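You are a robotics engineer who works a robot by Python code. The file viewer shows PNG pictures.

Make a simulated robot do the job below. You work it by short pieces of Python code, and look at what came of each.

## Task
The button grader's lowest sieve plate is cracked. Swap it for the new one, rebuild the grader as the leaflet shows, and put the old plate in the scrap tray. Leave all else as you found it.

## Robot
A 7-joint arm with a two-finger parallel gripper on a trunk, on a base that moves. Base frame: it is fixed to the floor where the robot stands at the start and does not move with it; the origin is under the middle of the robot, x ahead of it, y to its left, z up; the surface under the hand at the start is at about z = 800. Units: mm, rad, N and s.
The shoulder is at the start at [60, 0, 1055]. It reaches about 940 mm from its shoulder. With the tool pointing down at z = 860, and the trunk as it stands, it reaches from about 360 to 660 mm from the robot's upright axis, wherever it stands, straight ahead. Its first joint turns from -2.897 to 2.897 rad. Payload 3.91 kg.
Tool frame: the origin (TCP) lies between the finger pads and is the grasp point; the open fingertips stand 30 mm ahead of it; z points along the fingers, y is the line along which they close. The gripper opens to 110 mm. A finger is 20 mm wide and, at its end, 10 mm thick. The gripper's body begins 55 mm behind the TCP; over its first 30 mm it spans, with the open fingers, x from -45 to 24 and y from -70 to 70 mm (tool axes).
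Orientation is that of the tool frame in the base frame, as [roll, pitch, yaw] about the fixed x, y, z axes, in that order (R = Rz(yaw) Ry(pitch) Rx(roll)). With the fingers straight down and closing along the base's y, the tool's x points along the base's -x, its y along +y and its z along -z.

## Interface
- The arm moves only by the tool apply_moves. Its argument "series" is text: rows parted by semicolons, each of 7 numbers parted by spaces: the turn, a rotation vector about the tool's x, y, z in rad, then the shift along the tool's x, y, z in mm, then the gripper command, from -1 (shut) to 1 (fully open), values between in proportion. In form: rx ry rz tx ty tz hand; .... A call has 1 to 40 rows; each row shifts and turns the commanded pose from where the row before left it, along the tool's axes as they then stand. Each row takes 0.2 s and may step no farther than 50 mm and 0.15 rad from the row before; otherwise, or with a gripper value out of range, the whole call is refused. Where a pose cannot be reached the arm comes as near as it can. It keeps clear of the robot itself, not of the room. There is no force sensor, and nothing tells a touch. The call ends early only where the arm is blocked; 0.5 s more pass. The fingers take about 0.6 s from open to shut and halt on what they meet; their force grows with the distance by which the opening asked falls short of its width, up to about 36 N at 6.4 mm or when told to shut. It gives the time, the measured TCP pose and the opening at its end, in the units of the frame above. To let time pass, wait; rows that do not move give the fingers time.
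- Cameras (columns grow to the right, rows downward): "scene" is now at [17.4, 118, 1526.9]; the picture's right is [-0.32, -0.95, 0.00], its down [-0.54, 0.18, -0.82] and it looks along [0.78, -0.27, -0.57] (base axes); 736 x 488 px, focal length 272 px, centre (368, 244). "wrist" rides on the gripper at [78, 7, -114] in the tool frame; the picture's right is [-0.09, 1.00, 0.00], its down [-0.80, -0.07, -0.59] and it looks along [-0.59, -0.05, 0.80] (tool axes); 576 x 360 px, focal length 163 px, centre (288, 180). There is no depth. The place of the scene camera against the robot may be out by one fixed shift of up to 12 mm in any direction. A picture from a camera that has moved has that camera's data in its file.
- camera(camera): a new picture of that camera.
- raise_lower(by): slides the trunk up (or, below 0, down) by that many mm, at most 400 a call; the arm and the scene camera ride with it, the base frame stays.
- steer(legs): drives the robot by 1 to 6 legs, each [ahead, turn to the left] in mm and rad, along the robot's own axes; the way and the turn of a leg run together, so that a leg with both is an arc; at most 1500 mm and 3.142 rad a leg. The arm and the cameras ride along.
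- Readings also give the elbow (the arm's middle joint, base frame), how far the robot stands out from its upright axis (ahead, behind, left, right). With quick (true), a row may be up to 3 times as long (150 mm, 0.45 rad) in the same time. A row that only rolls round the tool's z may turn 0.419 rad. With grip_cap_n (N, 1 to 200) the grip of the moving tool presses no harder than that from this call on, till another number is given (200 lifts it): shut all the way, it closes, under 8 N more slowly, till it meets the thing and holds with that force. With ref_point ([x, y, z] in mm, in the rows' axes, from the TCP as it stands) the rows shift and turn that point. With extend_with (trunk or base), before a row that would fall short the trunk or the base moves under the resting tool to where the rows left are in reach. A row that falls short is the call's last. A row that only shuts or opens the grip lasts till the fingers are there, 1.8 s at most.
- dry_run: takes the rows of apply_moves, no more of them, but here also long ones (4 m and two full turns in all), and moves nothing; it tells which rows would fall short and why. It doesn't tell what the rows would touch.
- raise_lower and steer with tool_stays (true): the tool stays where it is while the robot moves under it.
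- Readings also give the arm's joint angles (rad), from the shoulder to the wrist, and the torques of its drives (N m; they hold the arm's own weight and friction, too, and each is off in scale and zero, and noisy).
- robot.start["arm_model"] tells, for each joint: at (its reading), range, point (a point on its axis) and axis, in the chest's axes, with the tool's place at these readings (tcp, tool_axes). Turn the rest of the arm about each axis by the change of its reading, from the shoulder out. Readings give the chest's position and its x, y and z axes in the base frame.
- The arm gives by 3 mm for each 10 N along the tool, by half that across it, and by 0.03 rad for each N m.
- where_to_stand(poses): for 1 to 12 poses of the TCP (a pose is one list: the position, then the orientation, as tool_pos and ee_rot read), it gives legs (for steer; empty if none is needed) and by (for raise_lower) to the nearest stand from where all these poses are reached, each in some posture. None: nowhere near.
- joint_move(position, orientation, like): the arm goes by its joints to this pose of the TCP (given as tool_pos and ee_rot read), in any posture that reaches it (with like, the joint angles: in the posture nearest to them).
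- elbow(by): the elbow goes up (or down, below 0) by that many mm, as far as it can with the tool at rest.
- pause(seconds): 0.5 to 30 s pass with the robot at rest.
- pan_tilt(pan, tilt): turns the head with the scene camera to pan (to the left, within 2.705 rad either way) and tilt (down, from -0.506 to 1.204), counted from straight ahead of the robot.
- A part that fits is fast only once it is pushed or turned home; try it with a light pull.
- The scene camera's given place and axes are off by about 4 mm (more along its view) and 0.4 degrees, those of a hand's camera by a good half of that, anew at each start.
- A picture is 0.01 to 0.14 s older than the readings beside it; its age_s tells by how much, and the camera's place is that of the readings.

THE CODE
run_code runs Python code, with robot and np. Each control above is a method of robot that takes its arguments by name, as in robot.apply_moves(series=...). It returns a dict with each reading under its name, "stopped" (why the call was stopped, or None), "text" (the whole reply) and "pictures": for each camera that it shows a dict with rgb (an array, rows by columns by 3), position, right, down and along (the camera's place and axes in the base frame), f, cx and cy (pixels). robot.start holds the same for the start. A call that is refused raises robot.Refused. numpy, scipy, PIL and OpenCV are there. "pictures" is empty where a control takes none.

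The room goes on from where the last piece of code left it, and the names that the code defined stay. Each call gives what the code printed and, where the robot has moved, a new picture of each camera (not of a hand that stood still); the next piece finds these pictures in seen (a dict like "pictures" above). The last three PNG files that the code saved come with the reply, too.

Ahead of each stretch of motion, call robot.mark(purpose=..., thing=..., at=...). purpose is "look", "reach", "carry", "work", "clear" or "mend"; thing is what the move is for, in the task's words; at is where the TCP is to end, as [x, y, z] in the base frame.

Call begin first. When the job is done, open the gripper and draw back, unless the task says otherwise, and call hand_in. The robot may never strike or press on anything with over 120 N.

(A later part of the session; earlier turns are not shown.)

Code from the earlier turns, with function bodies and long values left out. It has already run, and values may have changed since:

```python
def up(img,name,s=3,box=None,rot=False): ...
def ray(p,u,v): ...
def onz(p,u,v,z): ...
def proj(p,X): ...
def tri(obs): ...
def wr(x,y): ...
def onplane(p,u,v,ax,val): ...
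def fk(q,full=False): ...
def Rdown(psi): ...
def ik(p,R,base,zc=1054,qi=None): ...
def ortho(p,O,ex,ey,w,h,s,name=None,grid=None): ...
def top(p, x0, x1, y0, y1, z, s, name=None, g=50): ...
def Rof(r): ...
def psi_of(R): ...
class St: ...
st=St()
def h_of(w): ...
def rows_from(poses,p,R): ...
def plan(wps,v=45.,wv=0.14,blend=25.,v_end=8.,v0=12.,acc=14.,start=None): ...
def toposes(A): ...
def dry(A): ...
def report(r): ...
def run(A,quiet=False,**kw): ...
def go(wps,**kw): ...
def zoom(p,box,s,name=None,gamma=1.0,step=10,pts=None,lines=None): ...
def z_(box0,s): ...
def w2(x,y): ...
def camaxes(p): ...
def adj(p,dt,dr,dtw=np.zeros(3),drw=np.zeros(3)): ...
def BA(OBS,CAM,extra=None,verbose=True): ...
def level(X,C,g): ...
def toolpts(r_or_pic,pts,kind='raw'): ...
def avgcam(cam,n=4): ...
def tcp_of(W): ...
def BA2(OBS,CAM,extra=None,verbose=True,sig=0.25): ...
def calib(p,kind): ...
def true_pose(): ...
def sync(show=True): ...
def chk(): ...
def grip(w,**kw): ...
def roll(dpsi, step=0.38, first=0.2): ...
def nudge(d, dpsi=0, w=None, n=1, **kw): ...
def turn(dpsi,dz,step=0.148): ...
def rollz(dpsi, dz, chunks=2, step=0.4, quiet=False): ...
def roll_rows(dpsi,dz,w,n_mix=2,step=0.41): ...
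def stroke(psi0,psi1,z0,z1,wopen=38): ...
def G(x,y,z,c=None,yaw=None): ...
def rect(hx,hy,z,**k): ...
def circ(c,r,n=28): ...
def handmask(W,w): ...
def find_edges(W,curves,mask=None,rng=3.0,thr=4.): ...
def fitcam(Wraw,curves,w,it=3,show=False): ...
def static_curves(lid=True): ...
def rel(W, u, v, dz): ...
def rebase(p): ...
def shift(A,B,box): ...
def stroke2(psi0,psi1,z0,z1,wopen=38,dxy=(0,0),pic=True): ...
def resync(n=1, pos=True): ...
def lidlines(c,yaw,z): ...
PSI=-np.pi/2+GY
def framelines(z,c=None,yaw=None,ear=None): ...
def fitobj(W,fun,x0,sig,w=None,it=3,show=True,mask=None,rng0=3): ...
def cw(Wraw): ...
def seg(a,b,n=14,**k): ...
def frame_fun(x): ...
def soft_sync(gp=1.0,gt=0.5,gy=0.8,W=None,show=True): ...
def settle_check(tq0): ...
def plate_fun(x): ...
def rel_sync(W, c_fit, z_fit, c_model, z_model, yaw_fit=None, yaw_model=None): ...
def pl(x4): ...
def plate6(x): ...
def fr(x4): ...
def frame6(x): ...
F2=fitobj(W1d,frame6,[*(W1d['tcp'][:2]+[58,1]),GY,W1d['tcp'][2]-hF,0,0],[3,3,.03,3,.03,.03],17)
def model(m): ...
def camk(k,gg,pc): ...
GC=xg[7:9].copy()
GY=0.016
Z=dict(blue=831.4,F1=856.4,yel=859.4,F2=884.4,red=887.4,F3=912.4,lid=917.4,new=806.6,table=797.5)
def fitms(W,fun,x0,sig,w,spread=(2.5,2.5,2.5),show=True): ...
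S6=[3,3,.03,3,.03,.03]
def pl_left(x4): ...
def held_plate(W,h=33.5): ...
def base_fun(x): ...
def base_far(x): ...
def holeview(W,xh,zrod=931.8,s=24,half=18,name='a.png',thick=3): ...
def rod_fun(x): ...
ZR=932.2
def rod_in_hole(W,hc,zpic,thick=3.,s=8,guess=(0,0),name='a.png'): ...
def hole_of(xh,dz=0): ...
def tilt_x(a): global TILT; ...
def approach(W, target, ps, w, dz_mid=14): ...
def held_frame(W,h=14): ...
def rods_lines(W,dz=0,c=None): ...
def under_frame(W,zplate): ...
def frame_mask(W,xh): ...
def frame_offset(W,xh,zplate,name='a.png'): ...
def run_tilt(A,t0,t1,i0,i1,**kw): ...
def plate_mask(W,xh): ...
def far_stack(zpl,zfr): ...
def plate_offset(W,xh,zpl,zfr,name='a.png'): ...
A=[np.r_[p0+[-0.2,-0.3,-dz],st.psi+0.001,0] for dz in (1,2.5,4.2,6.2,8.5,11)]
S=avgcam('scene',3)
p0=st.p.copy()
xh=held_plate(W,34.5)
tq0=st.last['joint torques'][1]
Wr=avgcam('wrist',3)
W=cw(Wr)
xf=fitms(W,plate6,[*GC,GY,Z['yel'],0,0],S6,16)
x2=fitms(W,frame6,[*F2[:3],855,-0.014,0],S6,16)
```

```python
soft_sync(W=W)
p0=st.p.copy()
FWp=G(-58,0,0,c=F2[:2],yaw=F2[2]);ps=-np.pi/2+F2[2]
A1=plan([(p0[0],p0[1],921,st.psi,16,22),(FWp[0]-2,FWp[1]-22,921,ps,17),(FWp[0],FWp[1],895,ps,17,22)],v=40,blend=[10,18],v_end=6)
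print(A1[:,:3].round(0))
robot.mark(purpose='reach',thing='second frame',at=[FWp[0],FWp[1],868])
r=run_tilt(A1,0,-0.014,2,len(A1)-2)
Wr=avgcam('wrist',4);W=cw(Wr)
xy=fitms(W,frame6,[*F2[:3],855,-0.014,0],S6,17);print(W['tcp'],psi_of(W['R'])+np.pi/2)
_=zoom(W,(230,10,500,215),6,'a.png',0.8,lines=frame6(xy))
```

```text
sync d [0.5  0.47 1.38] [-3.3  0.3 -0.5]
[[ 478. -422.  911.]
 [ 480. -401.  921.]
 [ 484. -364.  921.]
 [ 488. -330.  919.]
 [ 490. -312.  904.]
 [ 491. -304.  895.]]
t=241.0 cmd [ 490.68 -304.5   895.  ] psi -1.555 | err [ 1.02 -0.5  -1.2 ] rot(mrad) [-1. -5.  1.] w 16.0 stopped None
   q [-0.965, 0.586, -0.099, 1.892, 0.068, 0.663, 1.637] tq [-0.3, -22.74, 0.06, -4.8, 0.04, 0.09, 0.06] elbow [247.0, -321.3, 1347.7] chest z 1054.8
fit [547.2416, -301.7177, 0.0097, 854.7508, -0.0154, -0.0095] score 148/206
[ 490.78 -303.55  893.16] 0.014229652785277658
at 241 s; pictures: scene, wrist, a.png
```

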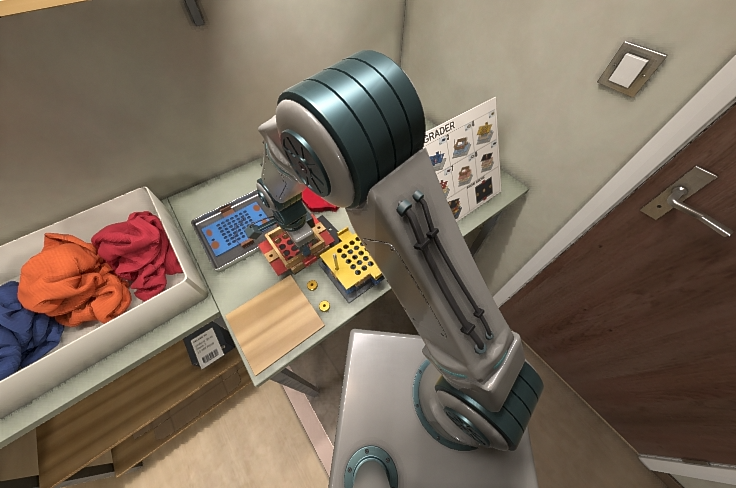

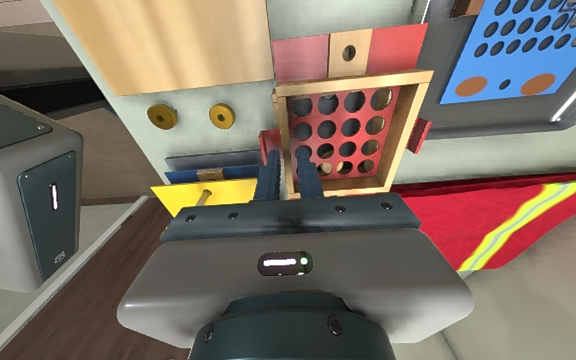

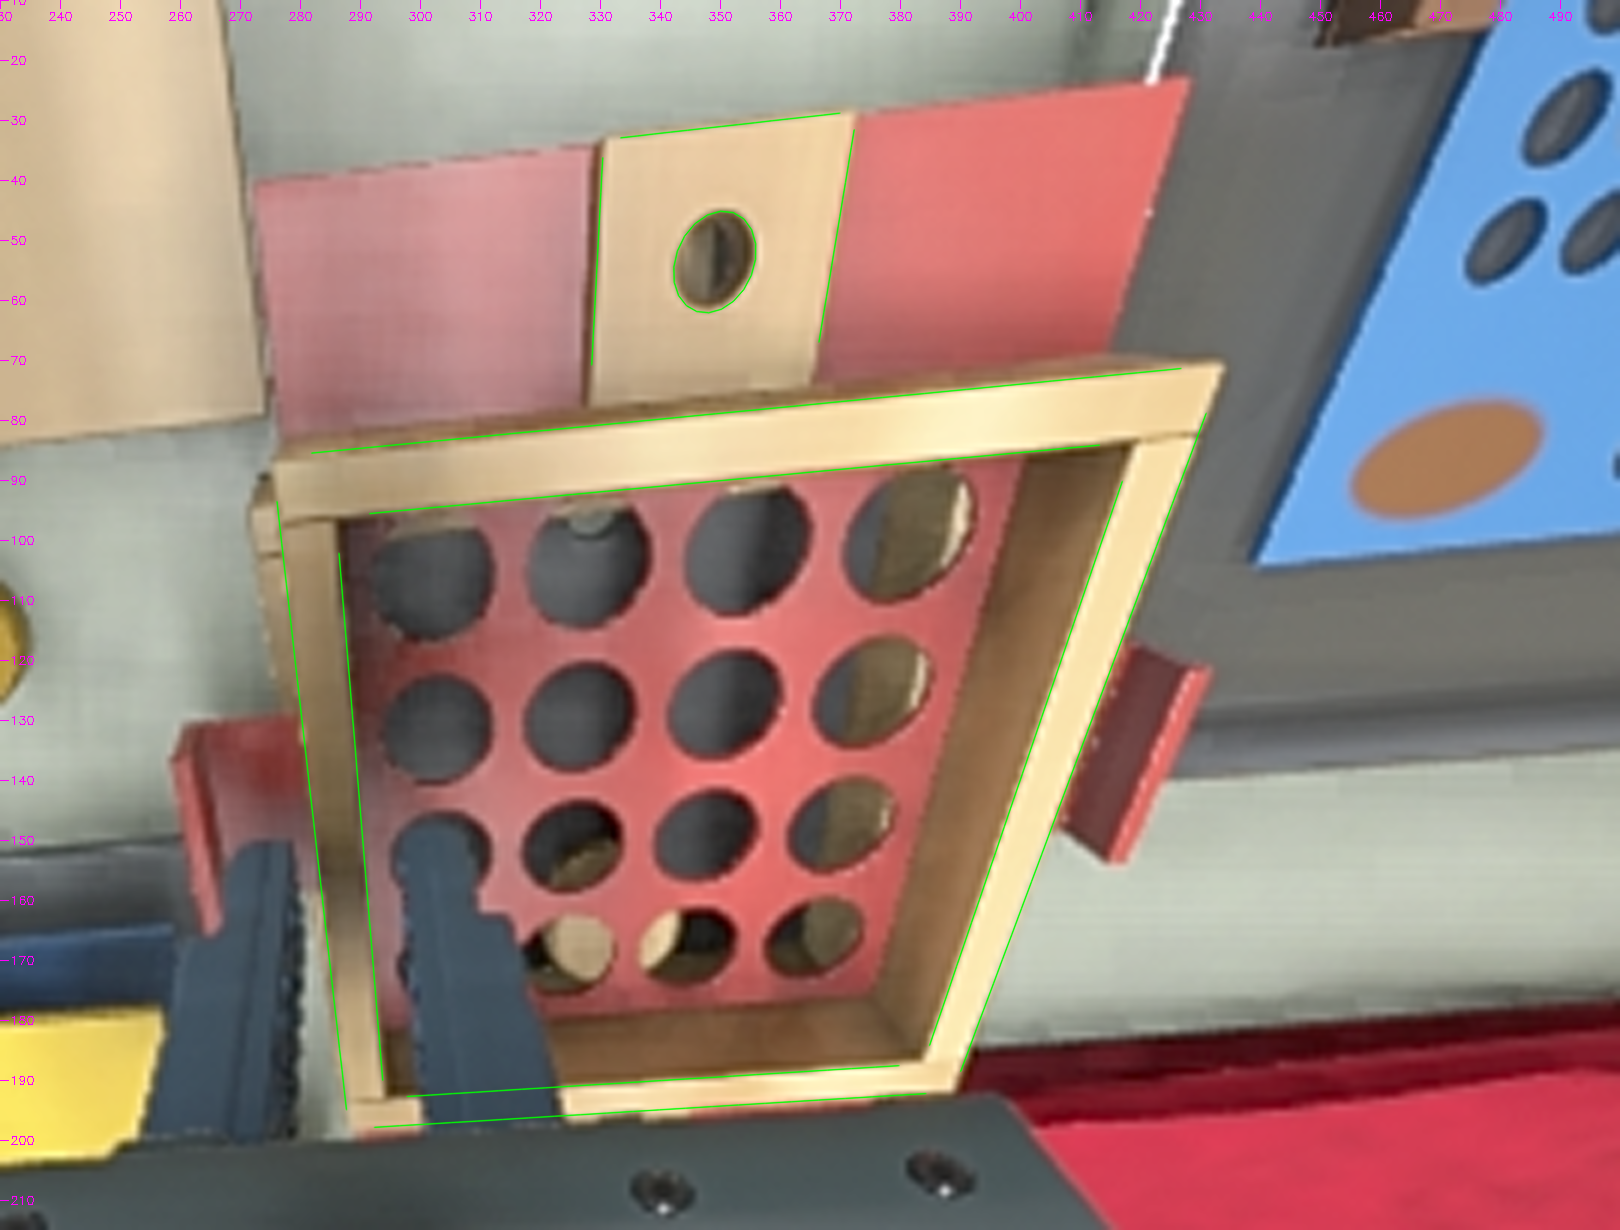

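```python
t=G(-58,0,xy[3]+13.0,c=xy[:2],yaw=xy[2])
ps=st.psi+(xy[2]-(psi_of(W['R'])+np.pi/2))
approach(W,t,ps,17)
Wr=avgcam('wrist',3);W=cw(Wr)
x2=fitms(W,frame6,xy,S6,17);print('tcp',W['tcp'],'part-tcp',np.r_[x2[:2],x2[3]]-W['tcp'],'yaw',psi_of(W['R'])+np.pi/2)
off=G(-58,0,0,c=x2[:2],yaw=x2[2])[:2]-W['tcp'][:2];print('wall - tcp',off)
if abs(off[0])<2.2 and abs(off[1])<4 and 10<W['tcp'][2]-x2[3]<17:
    grip(0)
    Wr=avgcam('wrist',3);W=cw(Wr);xh=held_frame(W,13.5)
_=zoom(W,(230,10,500,215),6,'a.png',0.8,lines=frame6(xh))
```

```text
approach by [ -1.54   1.27 -25.41]
t=242.0 cmd [ 489.14 -303.23  869.59] psi -1.559 | err [-1.14  1.93 -1.39] rot(mrad) [ 1. -2. -4.] w 16.0 stopped None
   q [-0.951, 0.63, -0.073, 1.908, 0.054, 0.606, 1.663] tq [0.01, -22.4, 0.02, -4.58, -0.06, 0.0, 0.03] elbow [260.0, -318.5, 1340.1] chest z 1054.9
fit [547.9992, -301.8866, 0.0126, 853.1028, -0.0116, -0.0131] score 127/175
tcp [ 488.35 -300.84  867.02] part-tcp [ 59.65  -1.05 -13.92] yaw 0.00753598413977441
wall - tcp [ 1.65 -1.78]
grip -> 6.9 t 242.6 None
fit [546.4443, -302.0336, 0.01, 853.101, -0.0104, -0.0162] score 118/156
   tcp [ 488.42 -300.88  867.15] yaw 0.0076 part-tcp [ 58.03  -1.15 -14.05]
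at 243 s; pictures: scene, wrist, a.png
```

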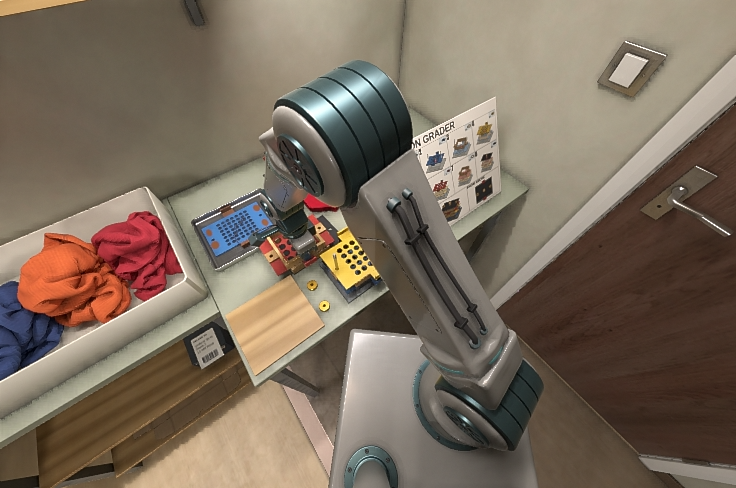

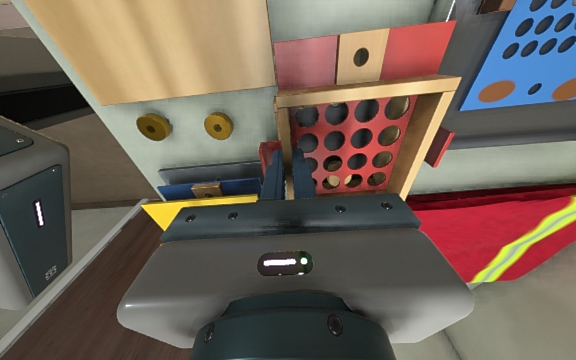

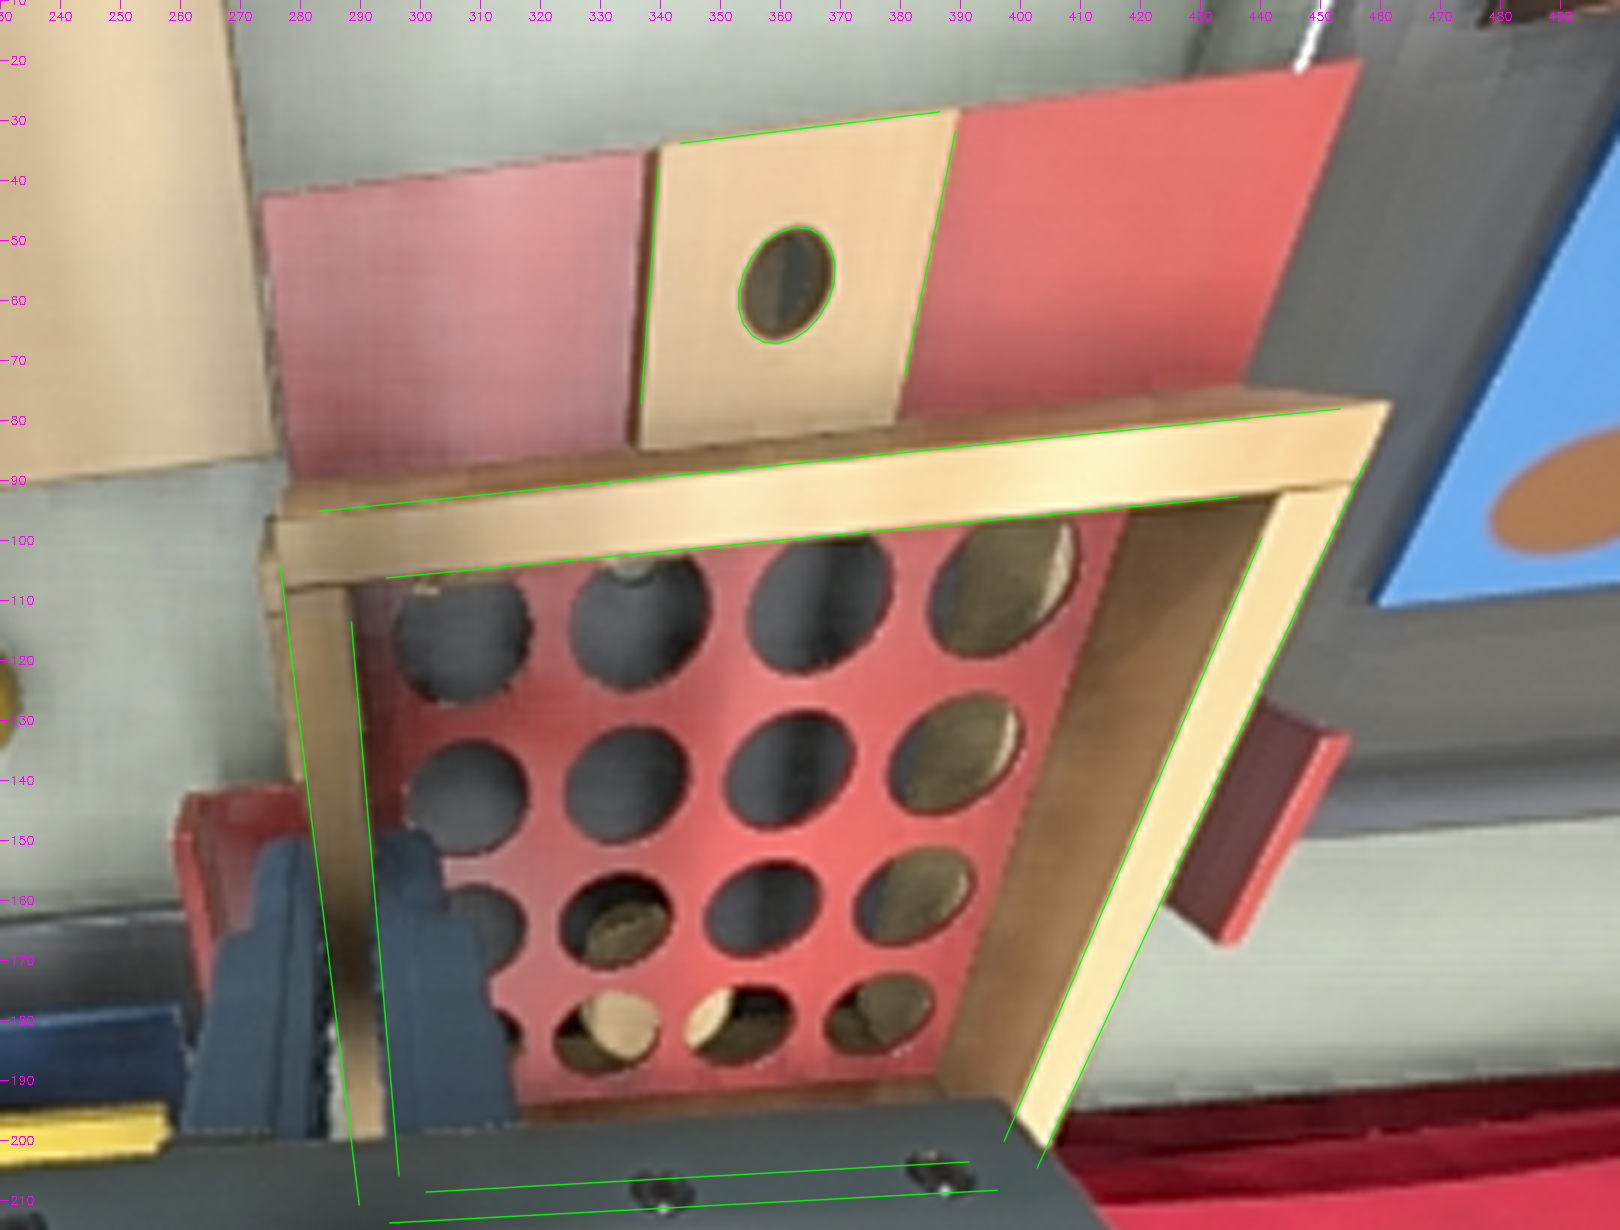

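```python
def tcp_for(xh,W):
    yw=psi_of(W['R'])+np.pi/2;o=xh[:2]-W['tcp'][:2];a=GY-xh[2]
    o2=np.array([o[0]*np.cos(a)-o[1]*np.sin(a),o[0]*np.sin(a)+o[1]*np.cos(a)])
    return np.array(GC[:2])-o2, -np.pi/2+yw+a
soft_sync(W=W)
T,pT=tcp_for(xh,W);print(T,pT,PSI)
p0=st.p.copy()
robot.mark(purpose='carry',thing='second frame, onto the rods',at=[T[0],T[1],898])
A1=plan([(p0[0],p0[1],900,st.psi,0,22),(p0[0]-10,p0[1]-10,996,st.psi,0,38),(T[0]+14,T[1]+11,998,PSI,0,38),(T[0],T[1],980,PSI,0,15)],v=38,v0=6,blend=[10,35,12],v_end=5)
print(A1[:,:3].round(0))
r=run_tilt(A1,-0.014,-0.003,2,7)
Wr=avgcam('wrist',4);W=cw(Wr);xh=held_frame(W,14)
d,dy,gap=frame_offset(W,xh,Z['yel']);print(d,dy,gap)
```

```text
sync d [-0.88  2.14 -1.86] [ 0.8 -1.7 -4.1]
[ 334.29 -421.67] -1.5572314662205282 -1.5547963267948965
[[ 488. -301.  880.]
 [ 488. -301.  902.]
 [ 485. -305.  934.]
 [ 481. -309.  970.]
 [ 462. -324.  994.]
 [ 434. -345.  997.]
 [ 405. -367.  997.]
 [ 376. -389.  998.]
 [ 352. -408.  997.]
 [ 340. -417.  988.]
 [ 334. -422.  980.]]
t=245.2 cmd [ 334.29 -421.67  980.  ] psi -1.555 | err [-0.69 -4.03  2.  ] rot(mrad) [-1.  1. -1.] w 6.9 stopped None
   q [-0.75, 0.096, -0.182, 2.34, 0.017, 0.705, 1.365] tq [-0.62, -10.97, 0.19, -5.63, -0.18, 0.2, 0.09] elbow [82.7, -374.7, 1427.9] chest z 1054.9
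fit [390.8994, -426.9127, 0.0204, 967.2345, 0.0005, -0.0062] score 119/157
   tcp [ 332.64 -426.34  981.58] yaw 0.0172 part-tcp [ 58.26  -0.57 -14.35]
fit [391.3844, -422.9008, 0.0188, -1.2224, 0.9542, 0.3011, -0.0] n 110 med 0.16
rod-hole L [0.65 4.  ] R [0.4 4. ] gap 11.3
[0.52 4.  ] -0.0015554909202525752 11.256933858071989
at 245 s; pictures: scene, wrist, a.png
```

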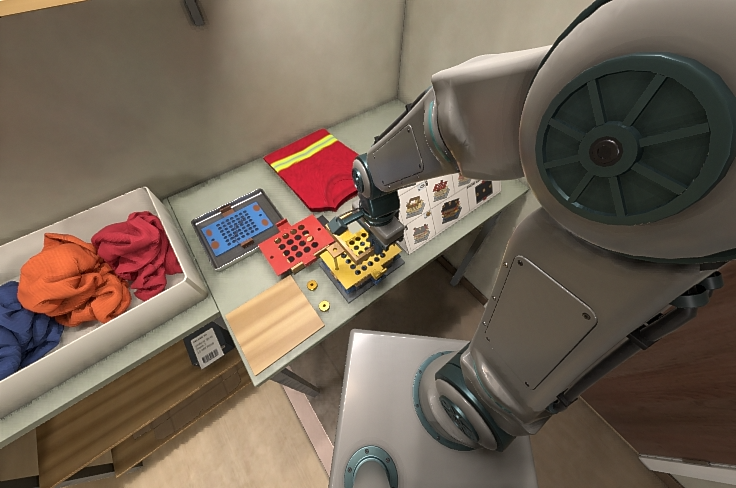

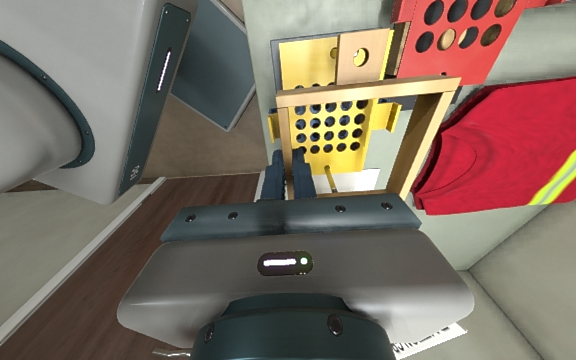

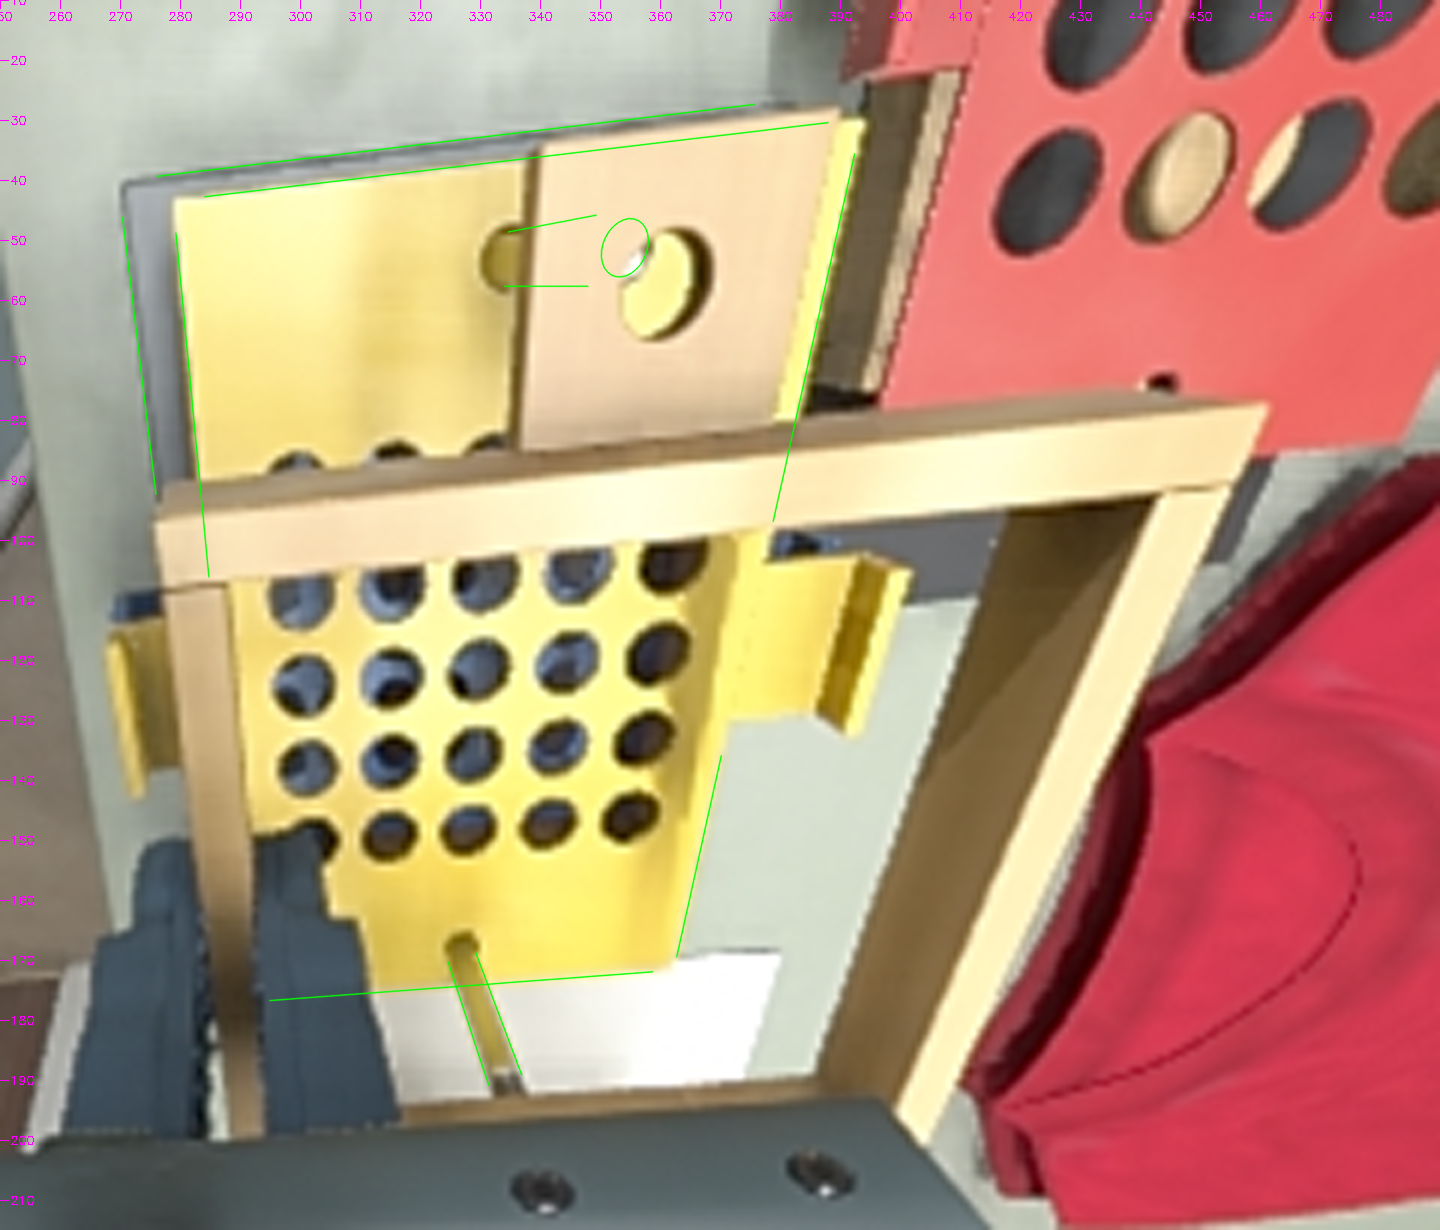

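```python
r=nudge([0.5,3.8,-7.5],dpsi=-0.001,n=2)
Wr=avgcam('wrist',4);W=cw(Wr)
xh=held_frame(W,14.2)
d,dy,gap=frame_offset(W,xh,Z['yel']);print(d,dy,gap)
```

```text
t=245.9 cmd [ 334.79 -417.87  972.5 ] psi -1.556 | err [ 0.61 -3.63  2.  ] rot(mrad) [-6.  0.  2.] w 6.9 stopped None
   q [-0.759, 0.117, -0.175, 2.346, 0.021, 0.681, 1.375] tq [-0.16, -12.03, 0.19, -5.13, 0.04, 0.01, 0.07] elbow [91.0, -376.2, 1429.0] chest z 1054.9
fit [393.2608, -422.2661, 0.0205, 958.7492, -0.0003, -0.0118] score 120/160
   tcp [ 334.9  -421.56  973.49] yaw 0.0171 part-tcp [ 58.36  -0.71 -14.74]
fit [391.6898, -422.8234, 0.0163, -1.3271, 0.9102, 0.1982, -0.0031] n 90 med 0.13
rod-hole L [-1.32 -0.55] R [-1.99 -0.56] gap 2.9
[-1.66 -0.55] -0.004273804308281243 2.876271582241543
at 246 s; pictures: scene, wrist, a.png
```

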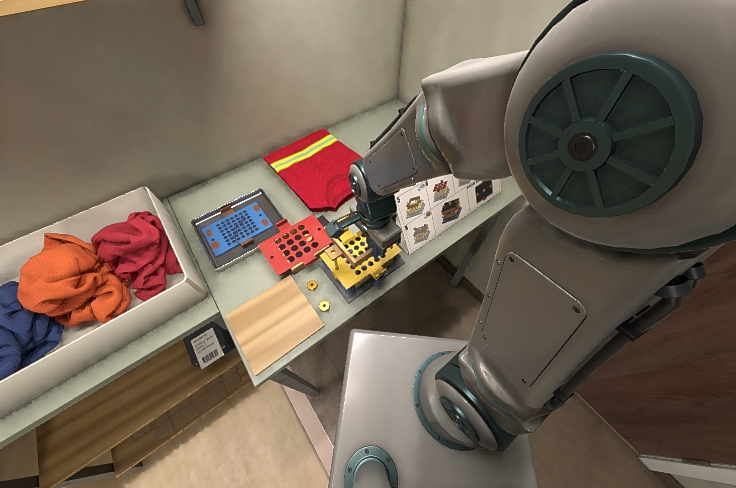

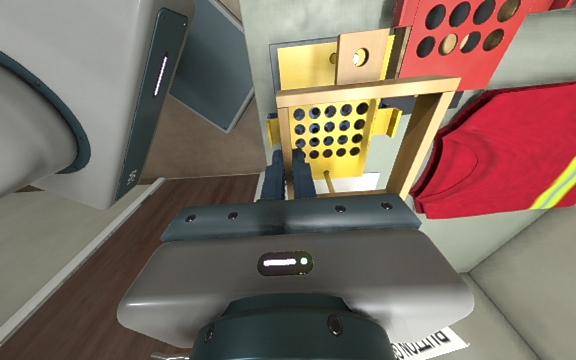

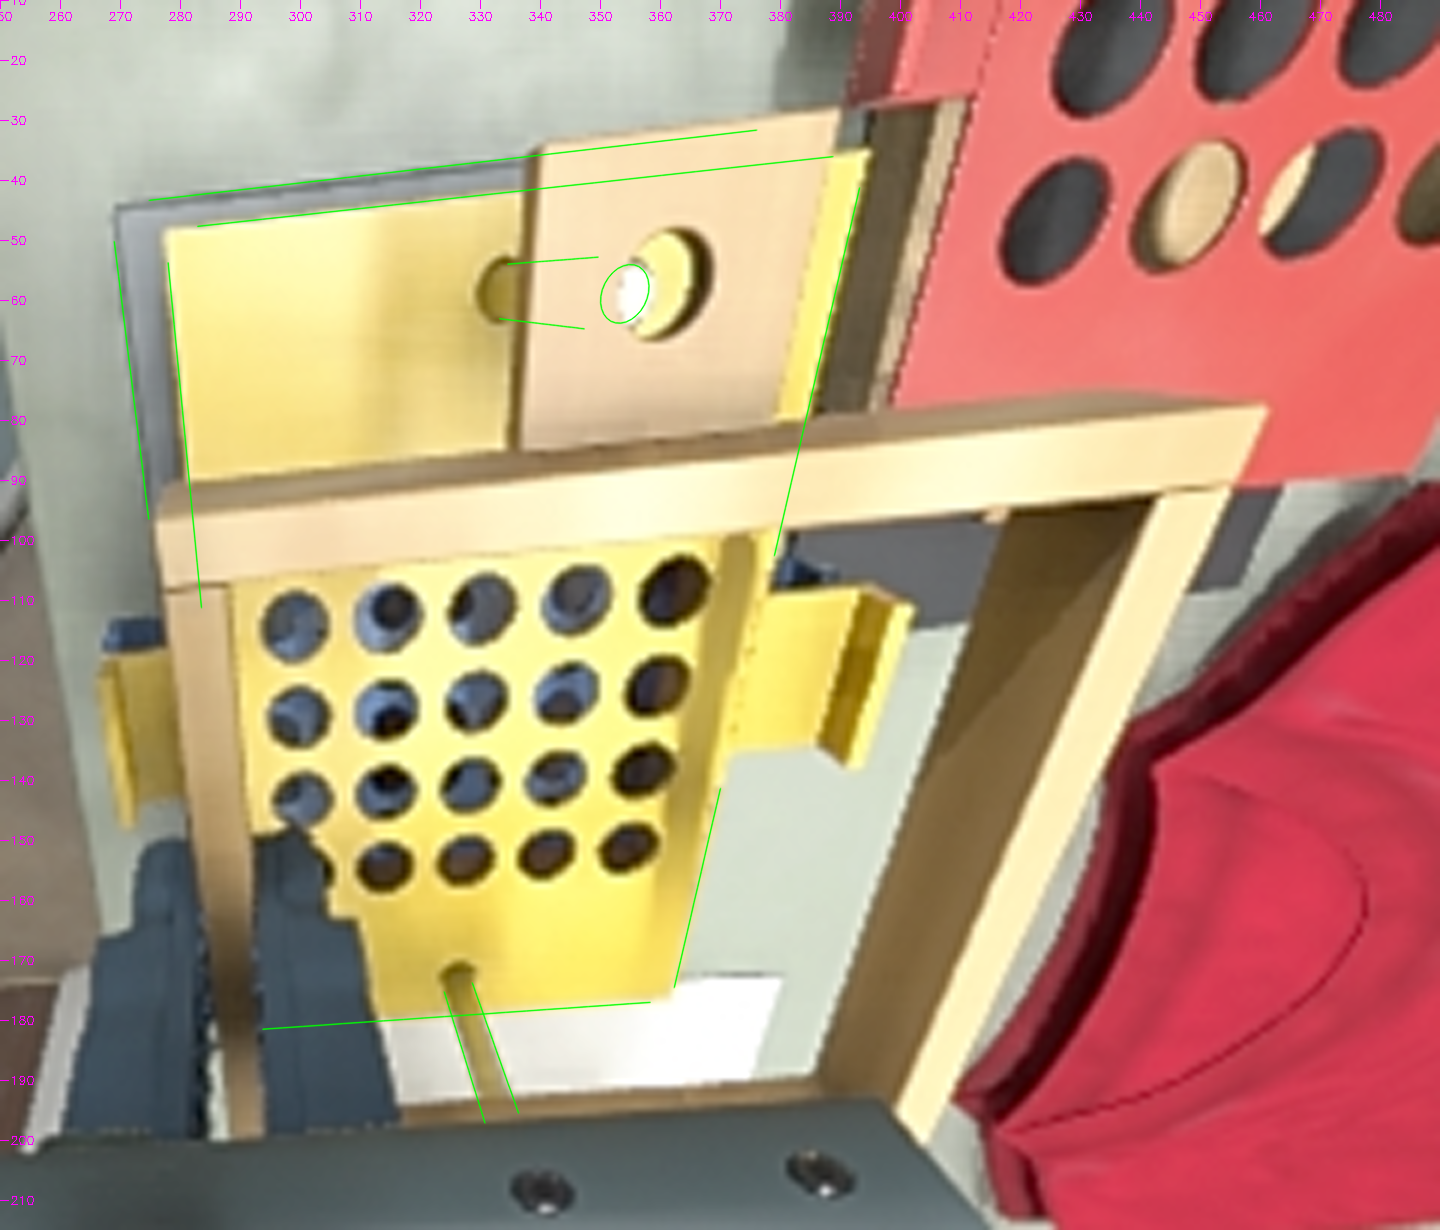

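```python
r=nudge([-1.3,-0.2,-1.0],dpsi=-0.003,n=1)
Wr=avgcam('wrist',4);W=cw(Wr)
xh=held_frame(W,14.4)
d,dy,gap=frame_offset(W,xh,Z['yel']);print(d,dy,gap)
```

```text
t=246.4 cmd [ 333.49 -418.07  971.5 ] psi -1.559 | err [ 0.01 -3.33  2.6 ] rot(mrad) [-6.  1.  5.] w 6.9 stopped None
   q [-0.759, 0.113, -0.175, 2.354, 0.021, 0.674, 1.375] tq [-0.52, -12.26, 0.37, -5.06, -0.16, 0.01, 0.09] elbow [89.0, -375.1, 1426.5] chest z 1054.9
fit [391.5336, -421.6453, 0.0196, 958.0816, -0.0011, -0.0162] score 117/158
   tcp [ 333.21 -420.92  972.93] yaw 0.0171 part-tcp [ 58.33  -0.73 -14.85]
fit [392.4937, -422.8144, 0.0172, -0.4371, 1.0142, 0.4053, -0.0008] n 99 med 0.15
rod-hole L [ 0.97 -1.14] R [ 0.59 -1.15] gap 1.3
[ 0.78 -1.14] -0.00244019787162204 1.3187134322893144
at 246 s; pictures: scene, wrist, a.png
```

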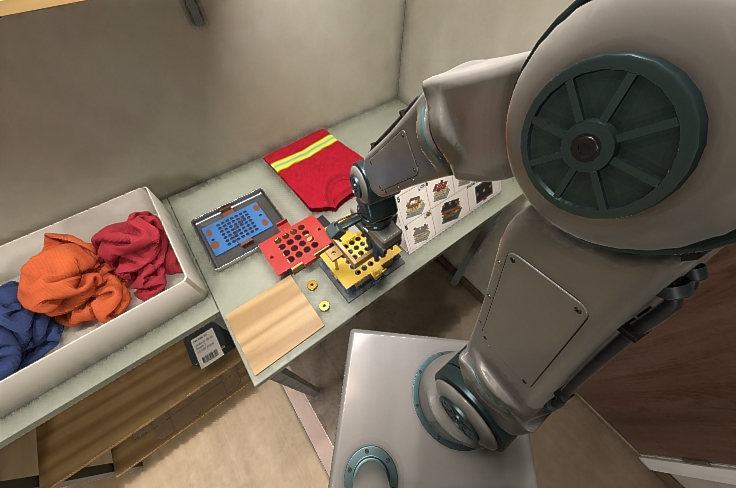

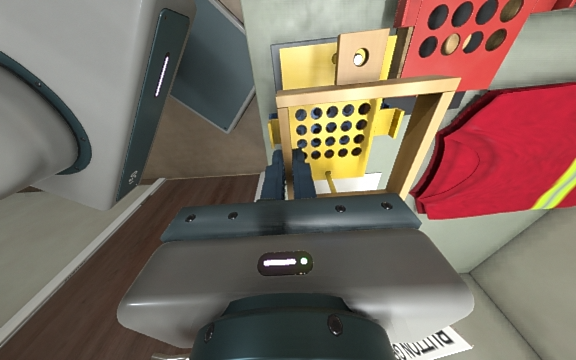

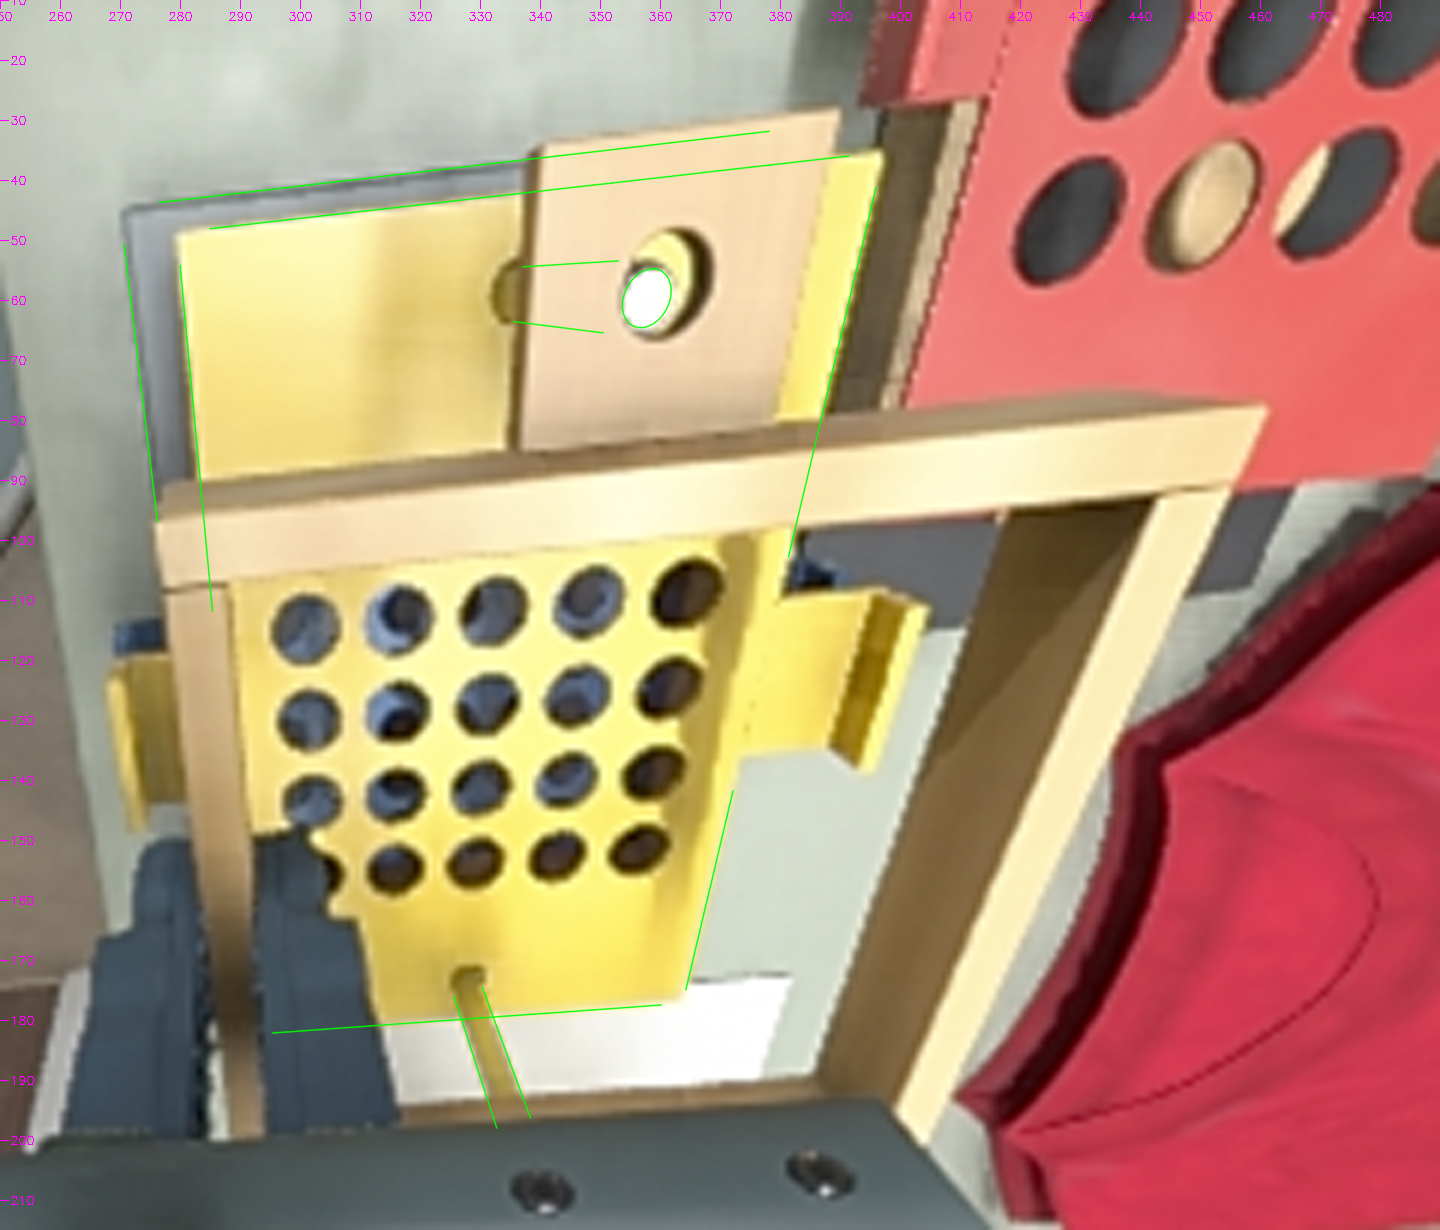

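```python
tq0=st.last['joint torques'][1]
p0=st.p.copy()
A=[np.r_[p0+[0.35,-0.7,-dz],st.psi,0] for dz in (0.8,2.2,4,6.5,9.5,13)]
r=run(A);settle_check(tq0)
Wr=avgcam('wrist',3);W=cw(Wr)
xh=held_frame(W,14.4)
_=zoom(W,(250,10,490,215),6,'a.png',0.8)
```

```text
t=248.1 cmd [ 333.84 -418.77  958.5 ] psi -1.559 | err [ 0.36 -2.43  1.7 ] rot(mrad) [-6.  1.  3.] w 6.9 stopped None
   q [-0.754, 0.147, -0.171, 2.365, 0.031, 0.63, 1.367] tq [-0.04, -11.24, 0.14, -4.95, 0.09, -0.06, 0.03] elbow [101.5, -377.1, 1426.6] chest z 1054.9
  dz 1.7 tq2 change 1.0
fit [392.1126, -421.3249, 0.0201, 945.8893, -0.002, -0.0128] score 109/158
   tcp [ 333.74 -420.65  960.47] yaw 0.0186 part-tcp [ 58.37  -0.67 -14.59]
at 248 s; pictures: scene, wrist, a.png
```

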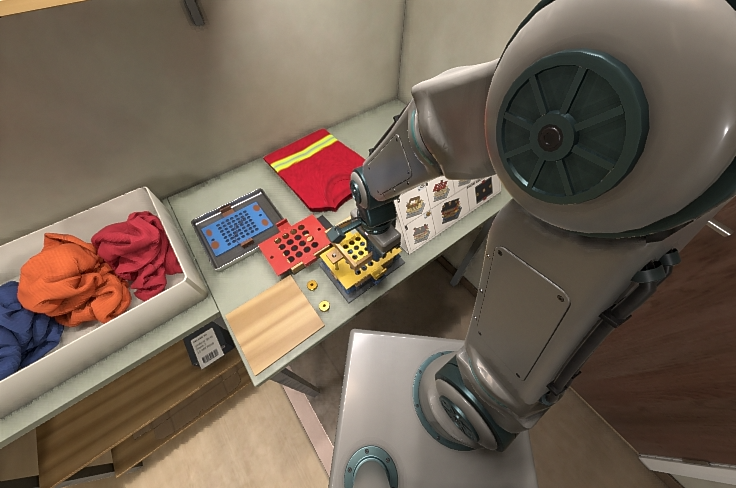

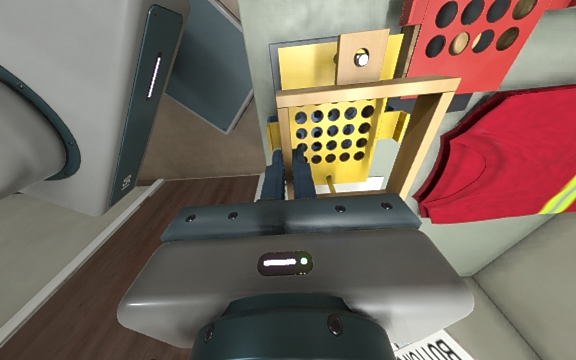

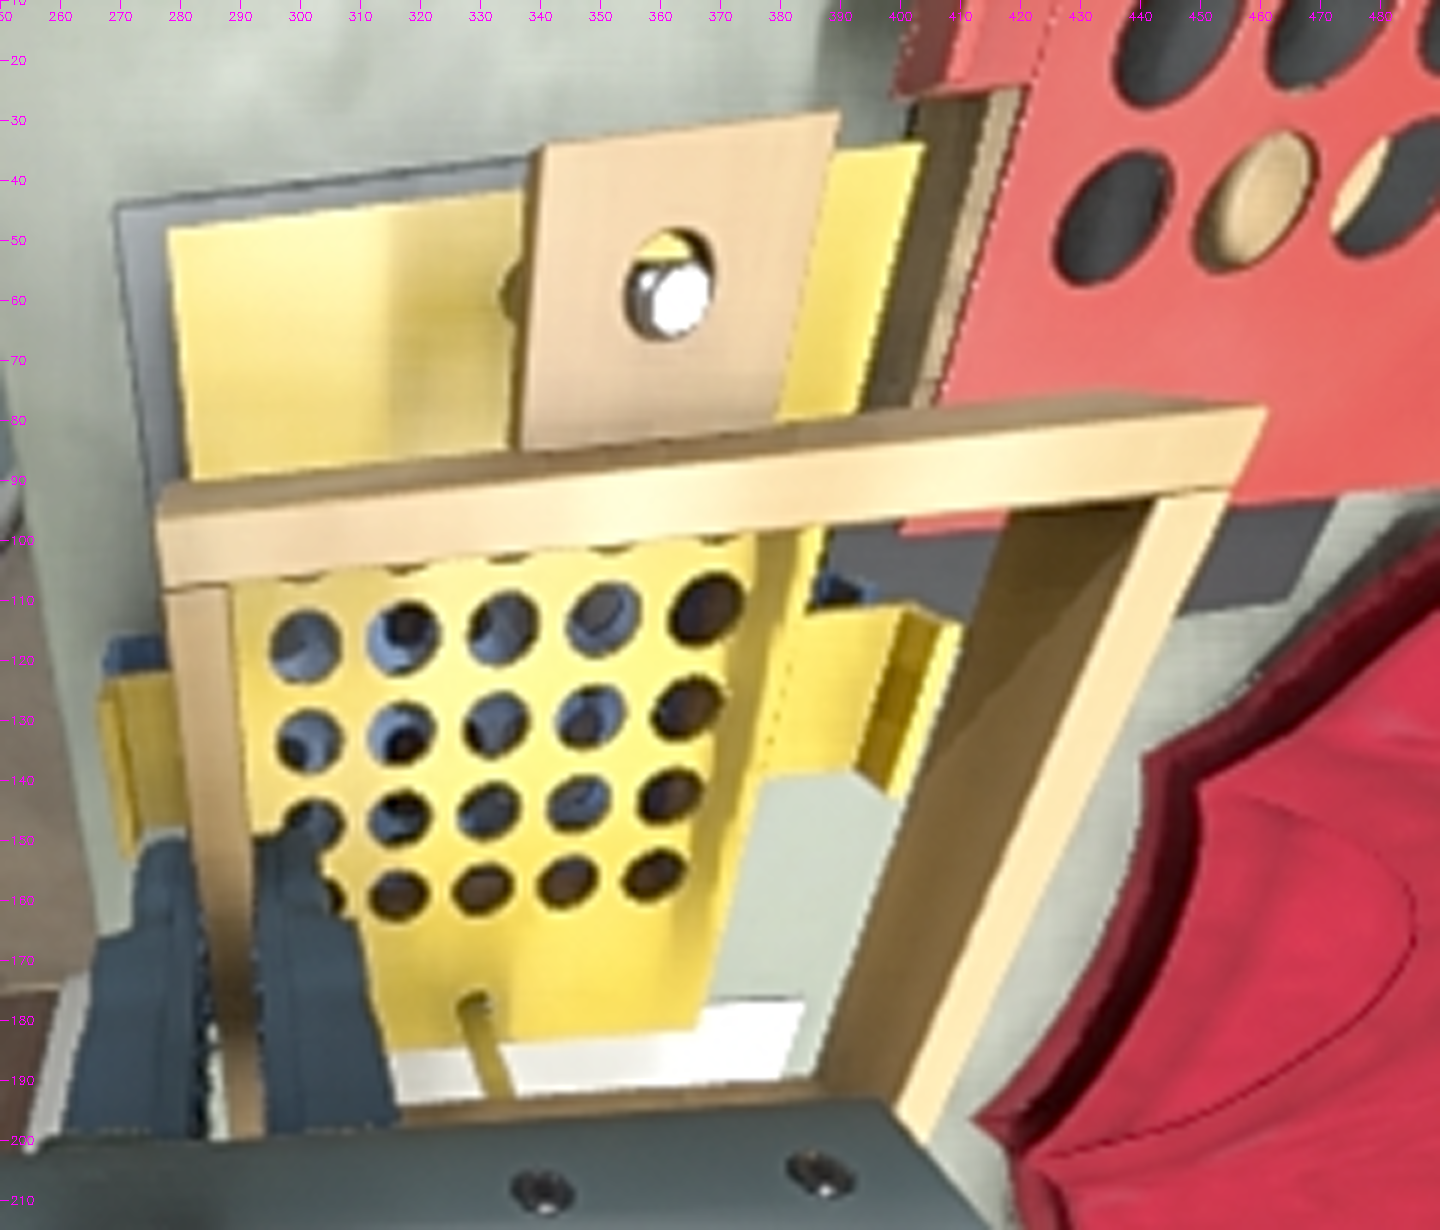

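```python
tq0=st.last['joint torques'][1]
p0=st.p.copy()
r=go([(p0[0]+0.4,p0[1]-1.0,896.9,st.psi,0)],v=14,v0=6,v_end=3);settle_check(tq0)
Wr=avgcam('wrist',3);W=cw(Wr)
xh=held_frame(W,14.2)
d,dy,gap=frame_offset(W,xh,Z['yel']);print(d,dy,'underside above plate',gap+ZR-Z['yel'])
```

```text
t=249.6 cmd [ 334.24 -419.77  896.9 ] psi -1.559 | err [ 0.36 -2.93 -0.1 ] rot(mrad) [ 2. -3.  3.] w 6.9 stopped None
   q [-0.714, 0.312, -0.14, 2.409, 0.099, 0.424, 1.297] tq [0.06, -14.21, 0.01, -3.42, -0.23, -0.03, 0.14] elbow [160.8, -382.8, 1404.7] chest z 1055.0
  dz -0.1 tq2 change -3.0
fit [392.8318, -423.2084, 0.0164, 883.4068, 0.001, -0.008] score 108/150
   tcp [ 334.66 -422.53  896.85] yaw 0.0170 part-tcp [ 58.17  -0.68 -13.44]
fit [392.2042, -423.1076, 0.0172, 0.3653, 0.8639, 0.4183, -0.0014] n 62 med 0.08
rod-hole L [-0.69  0.08] R [-0.56  0.08] gap -74.2
[-0.63  0.08] 0.0008174948519775113 underside above plate -1.3585344222260574
at 250 s; pictures: scene, wrist, a.png
```

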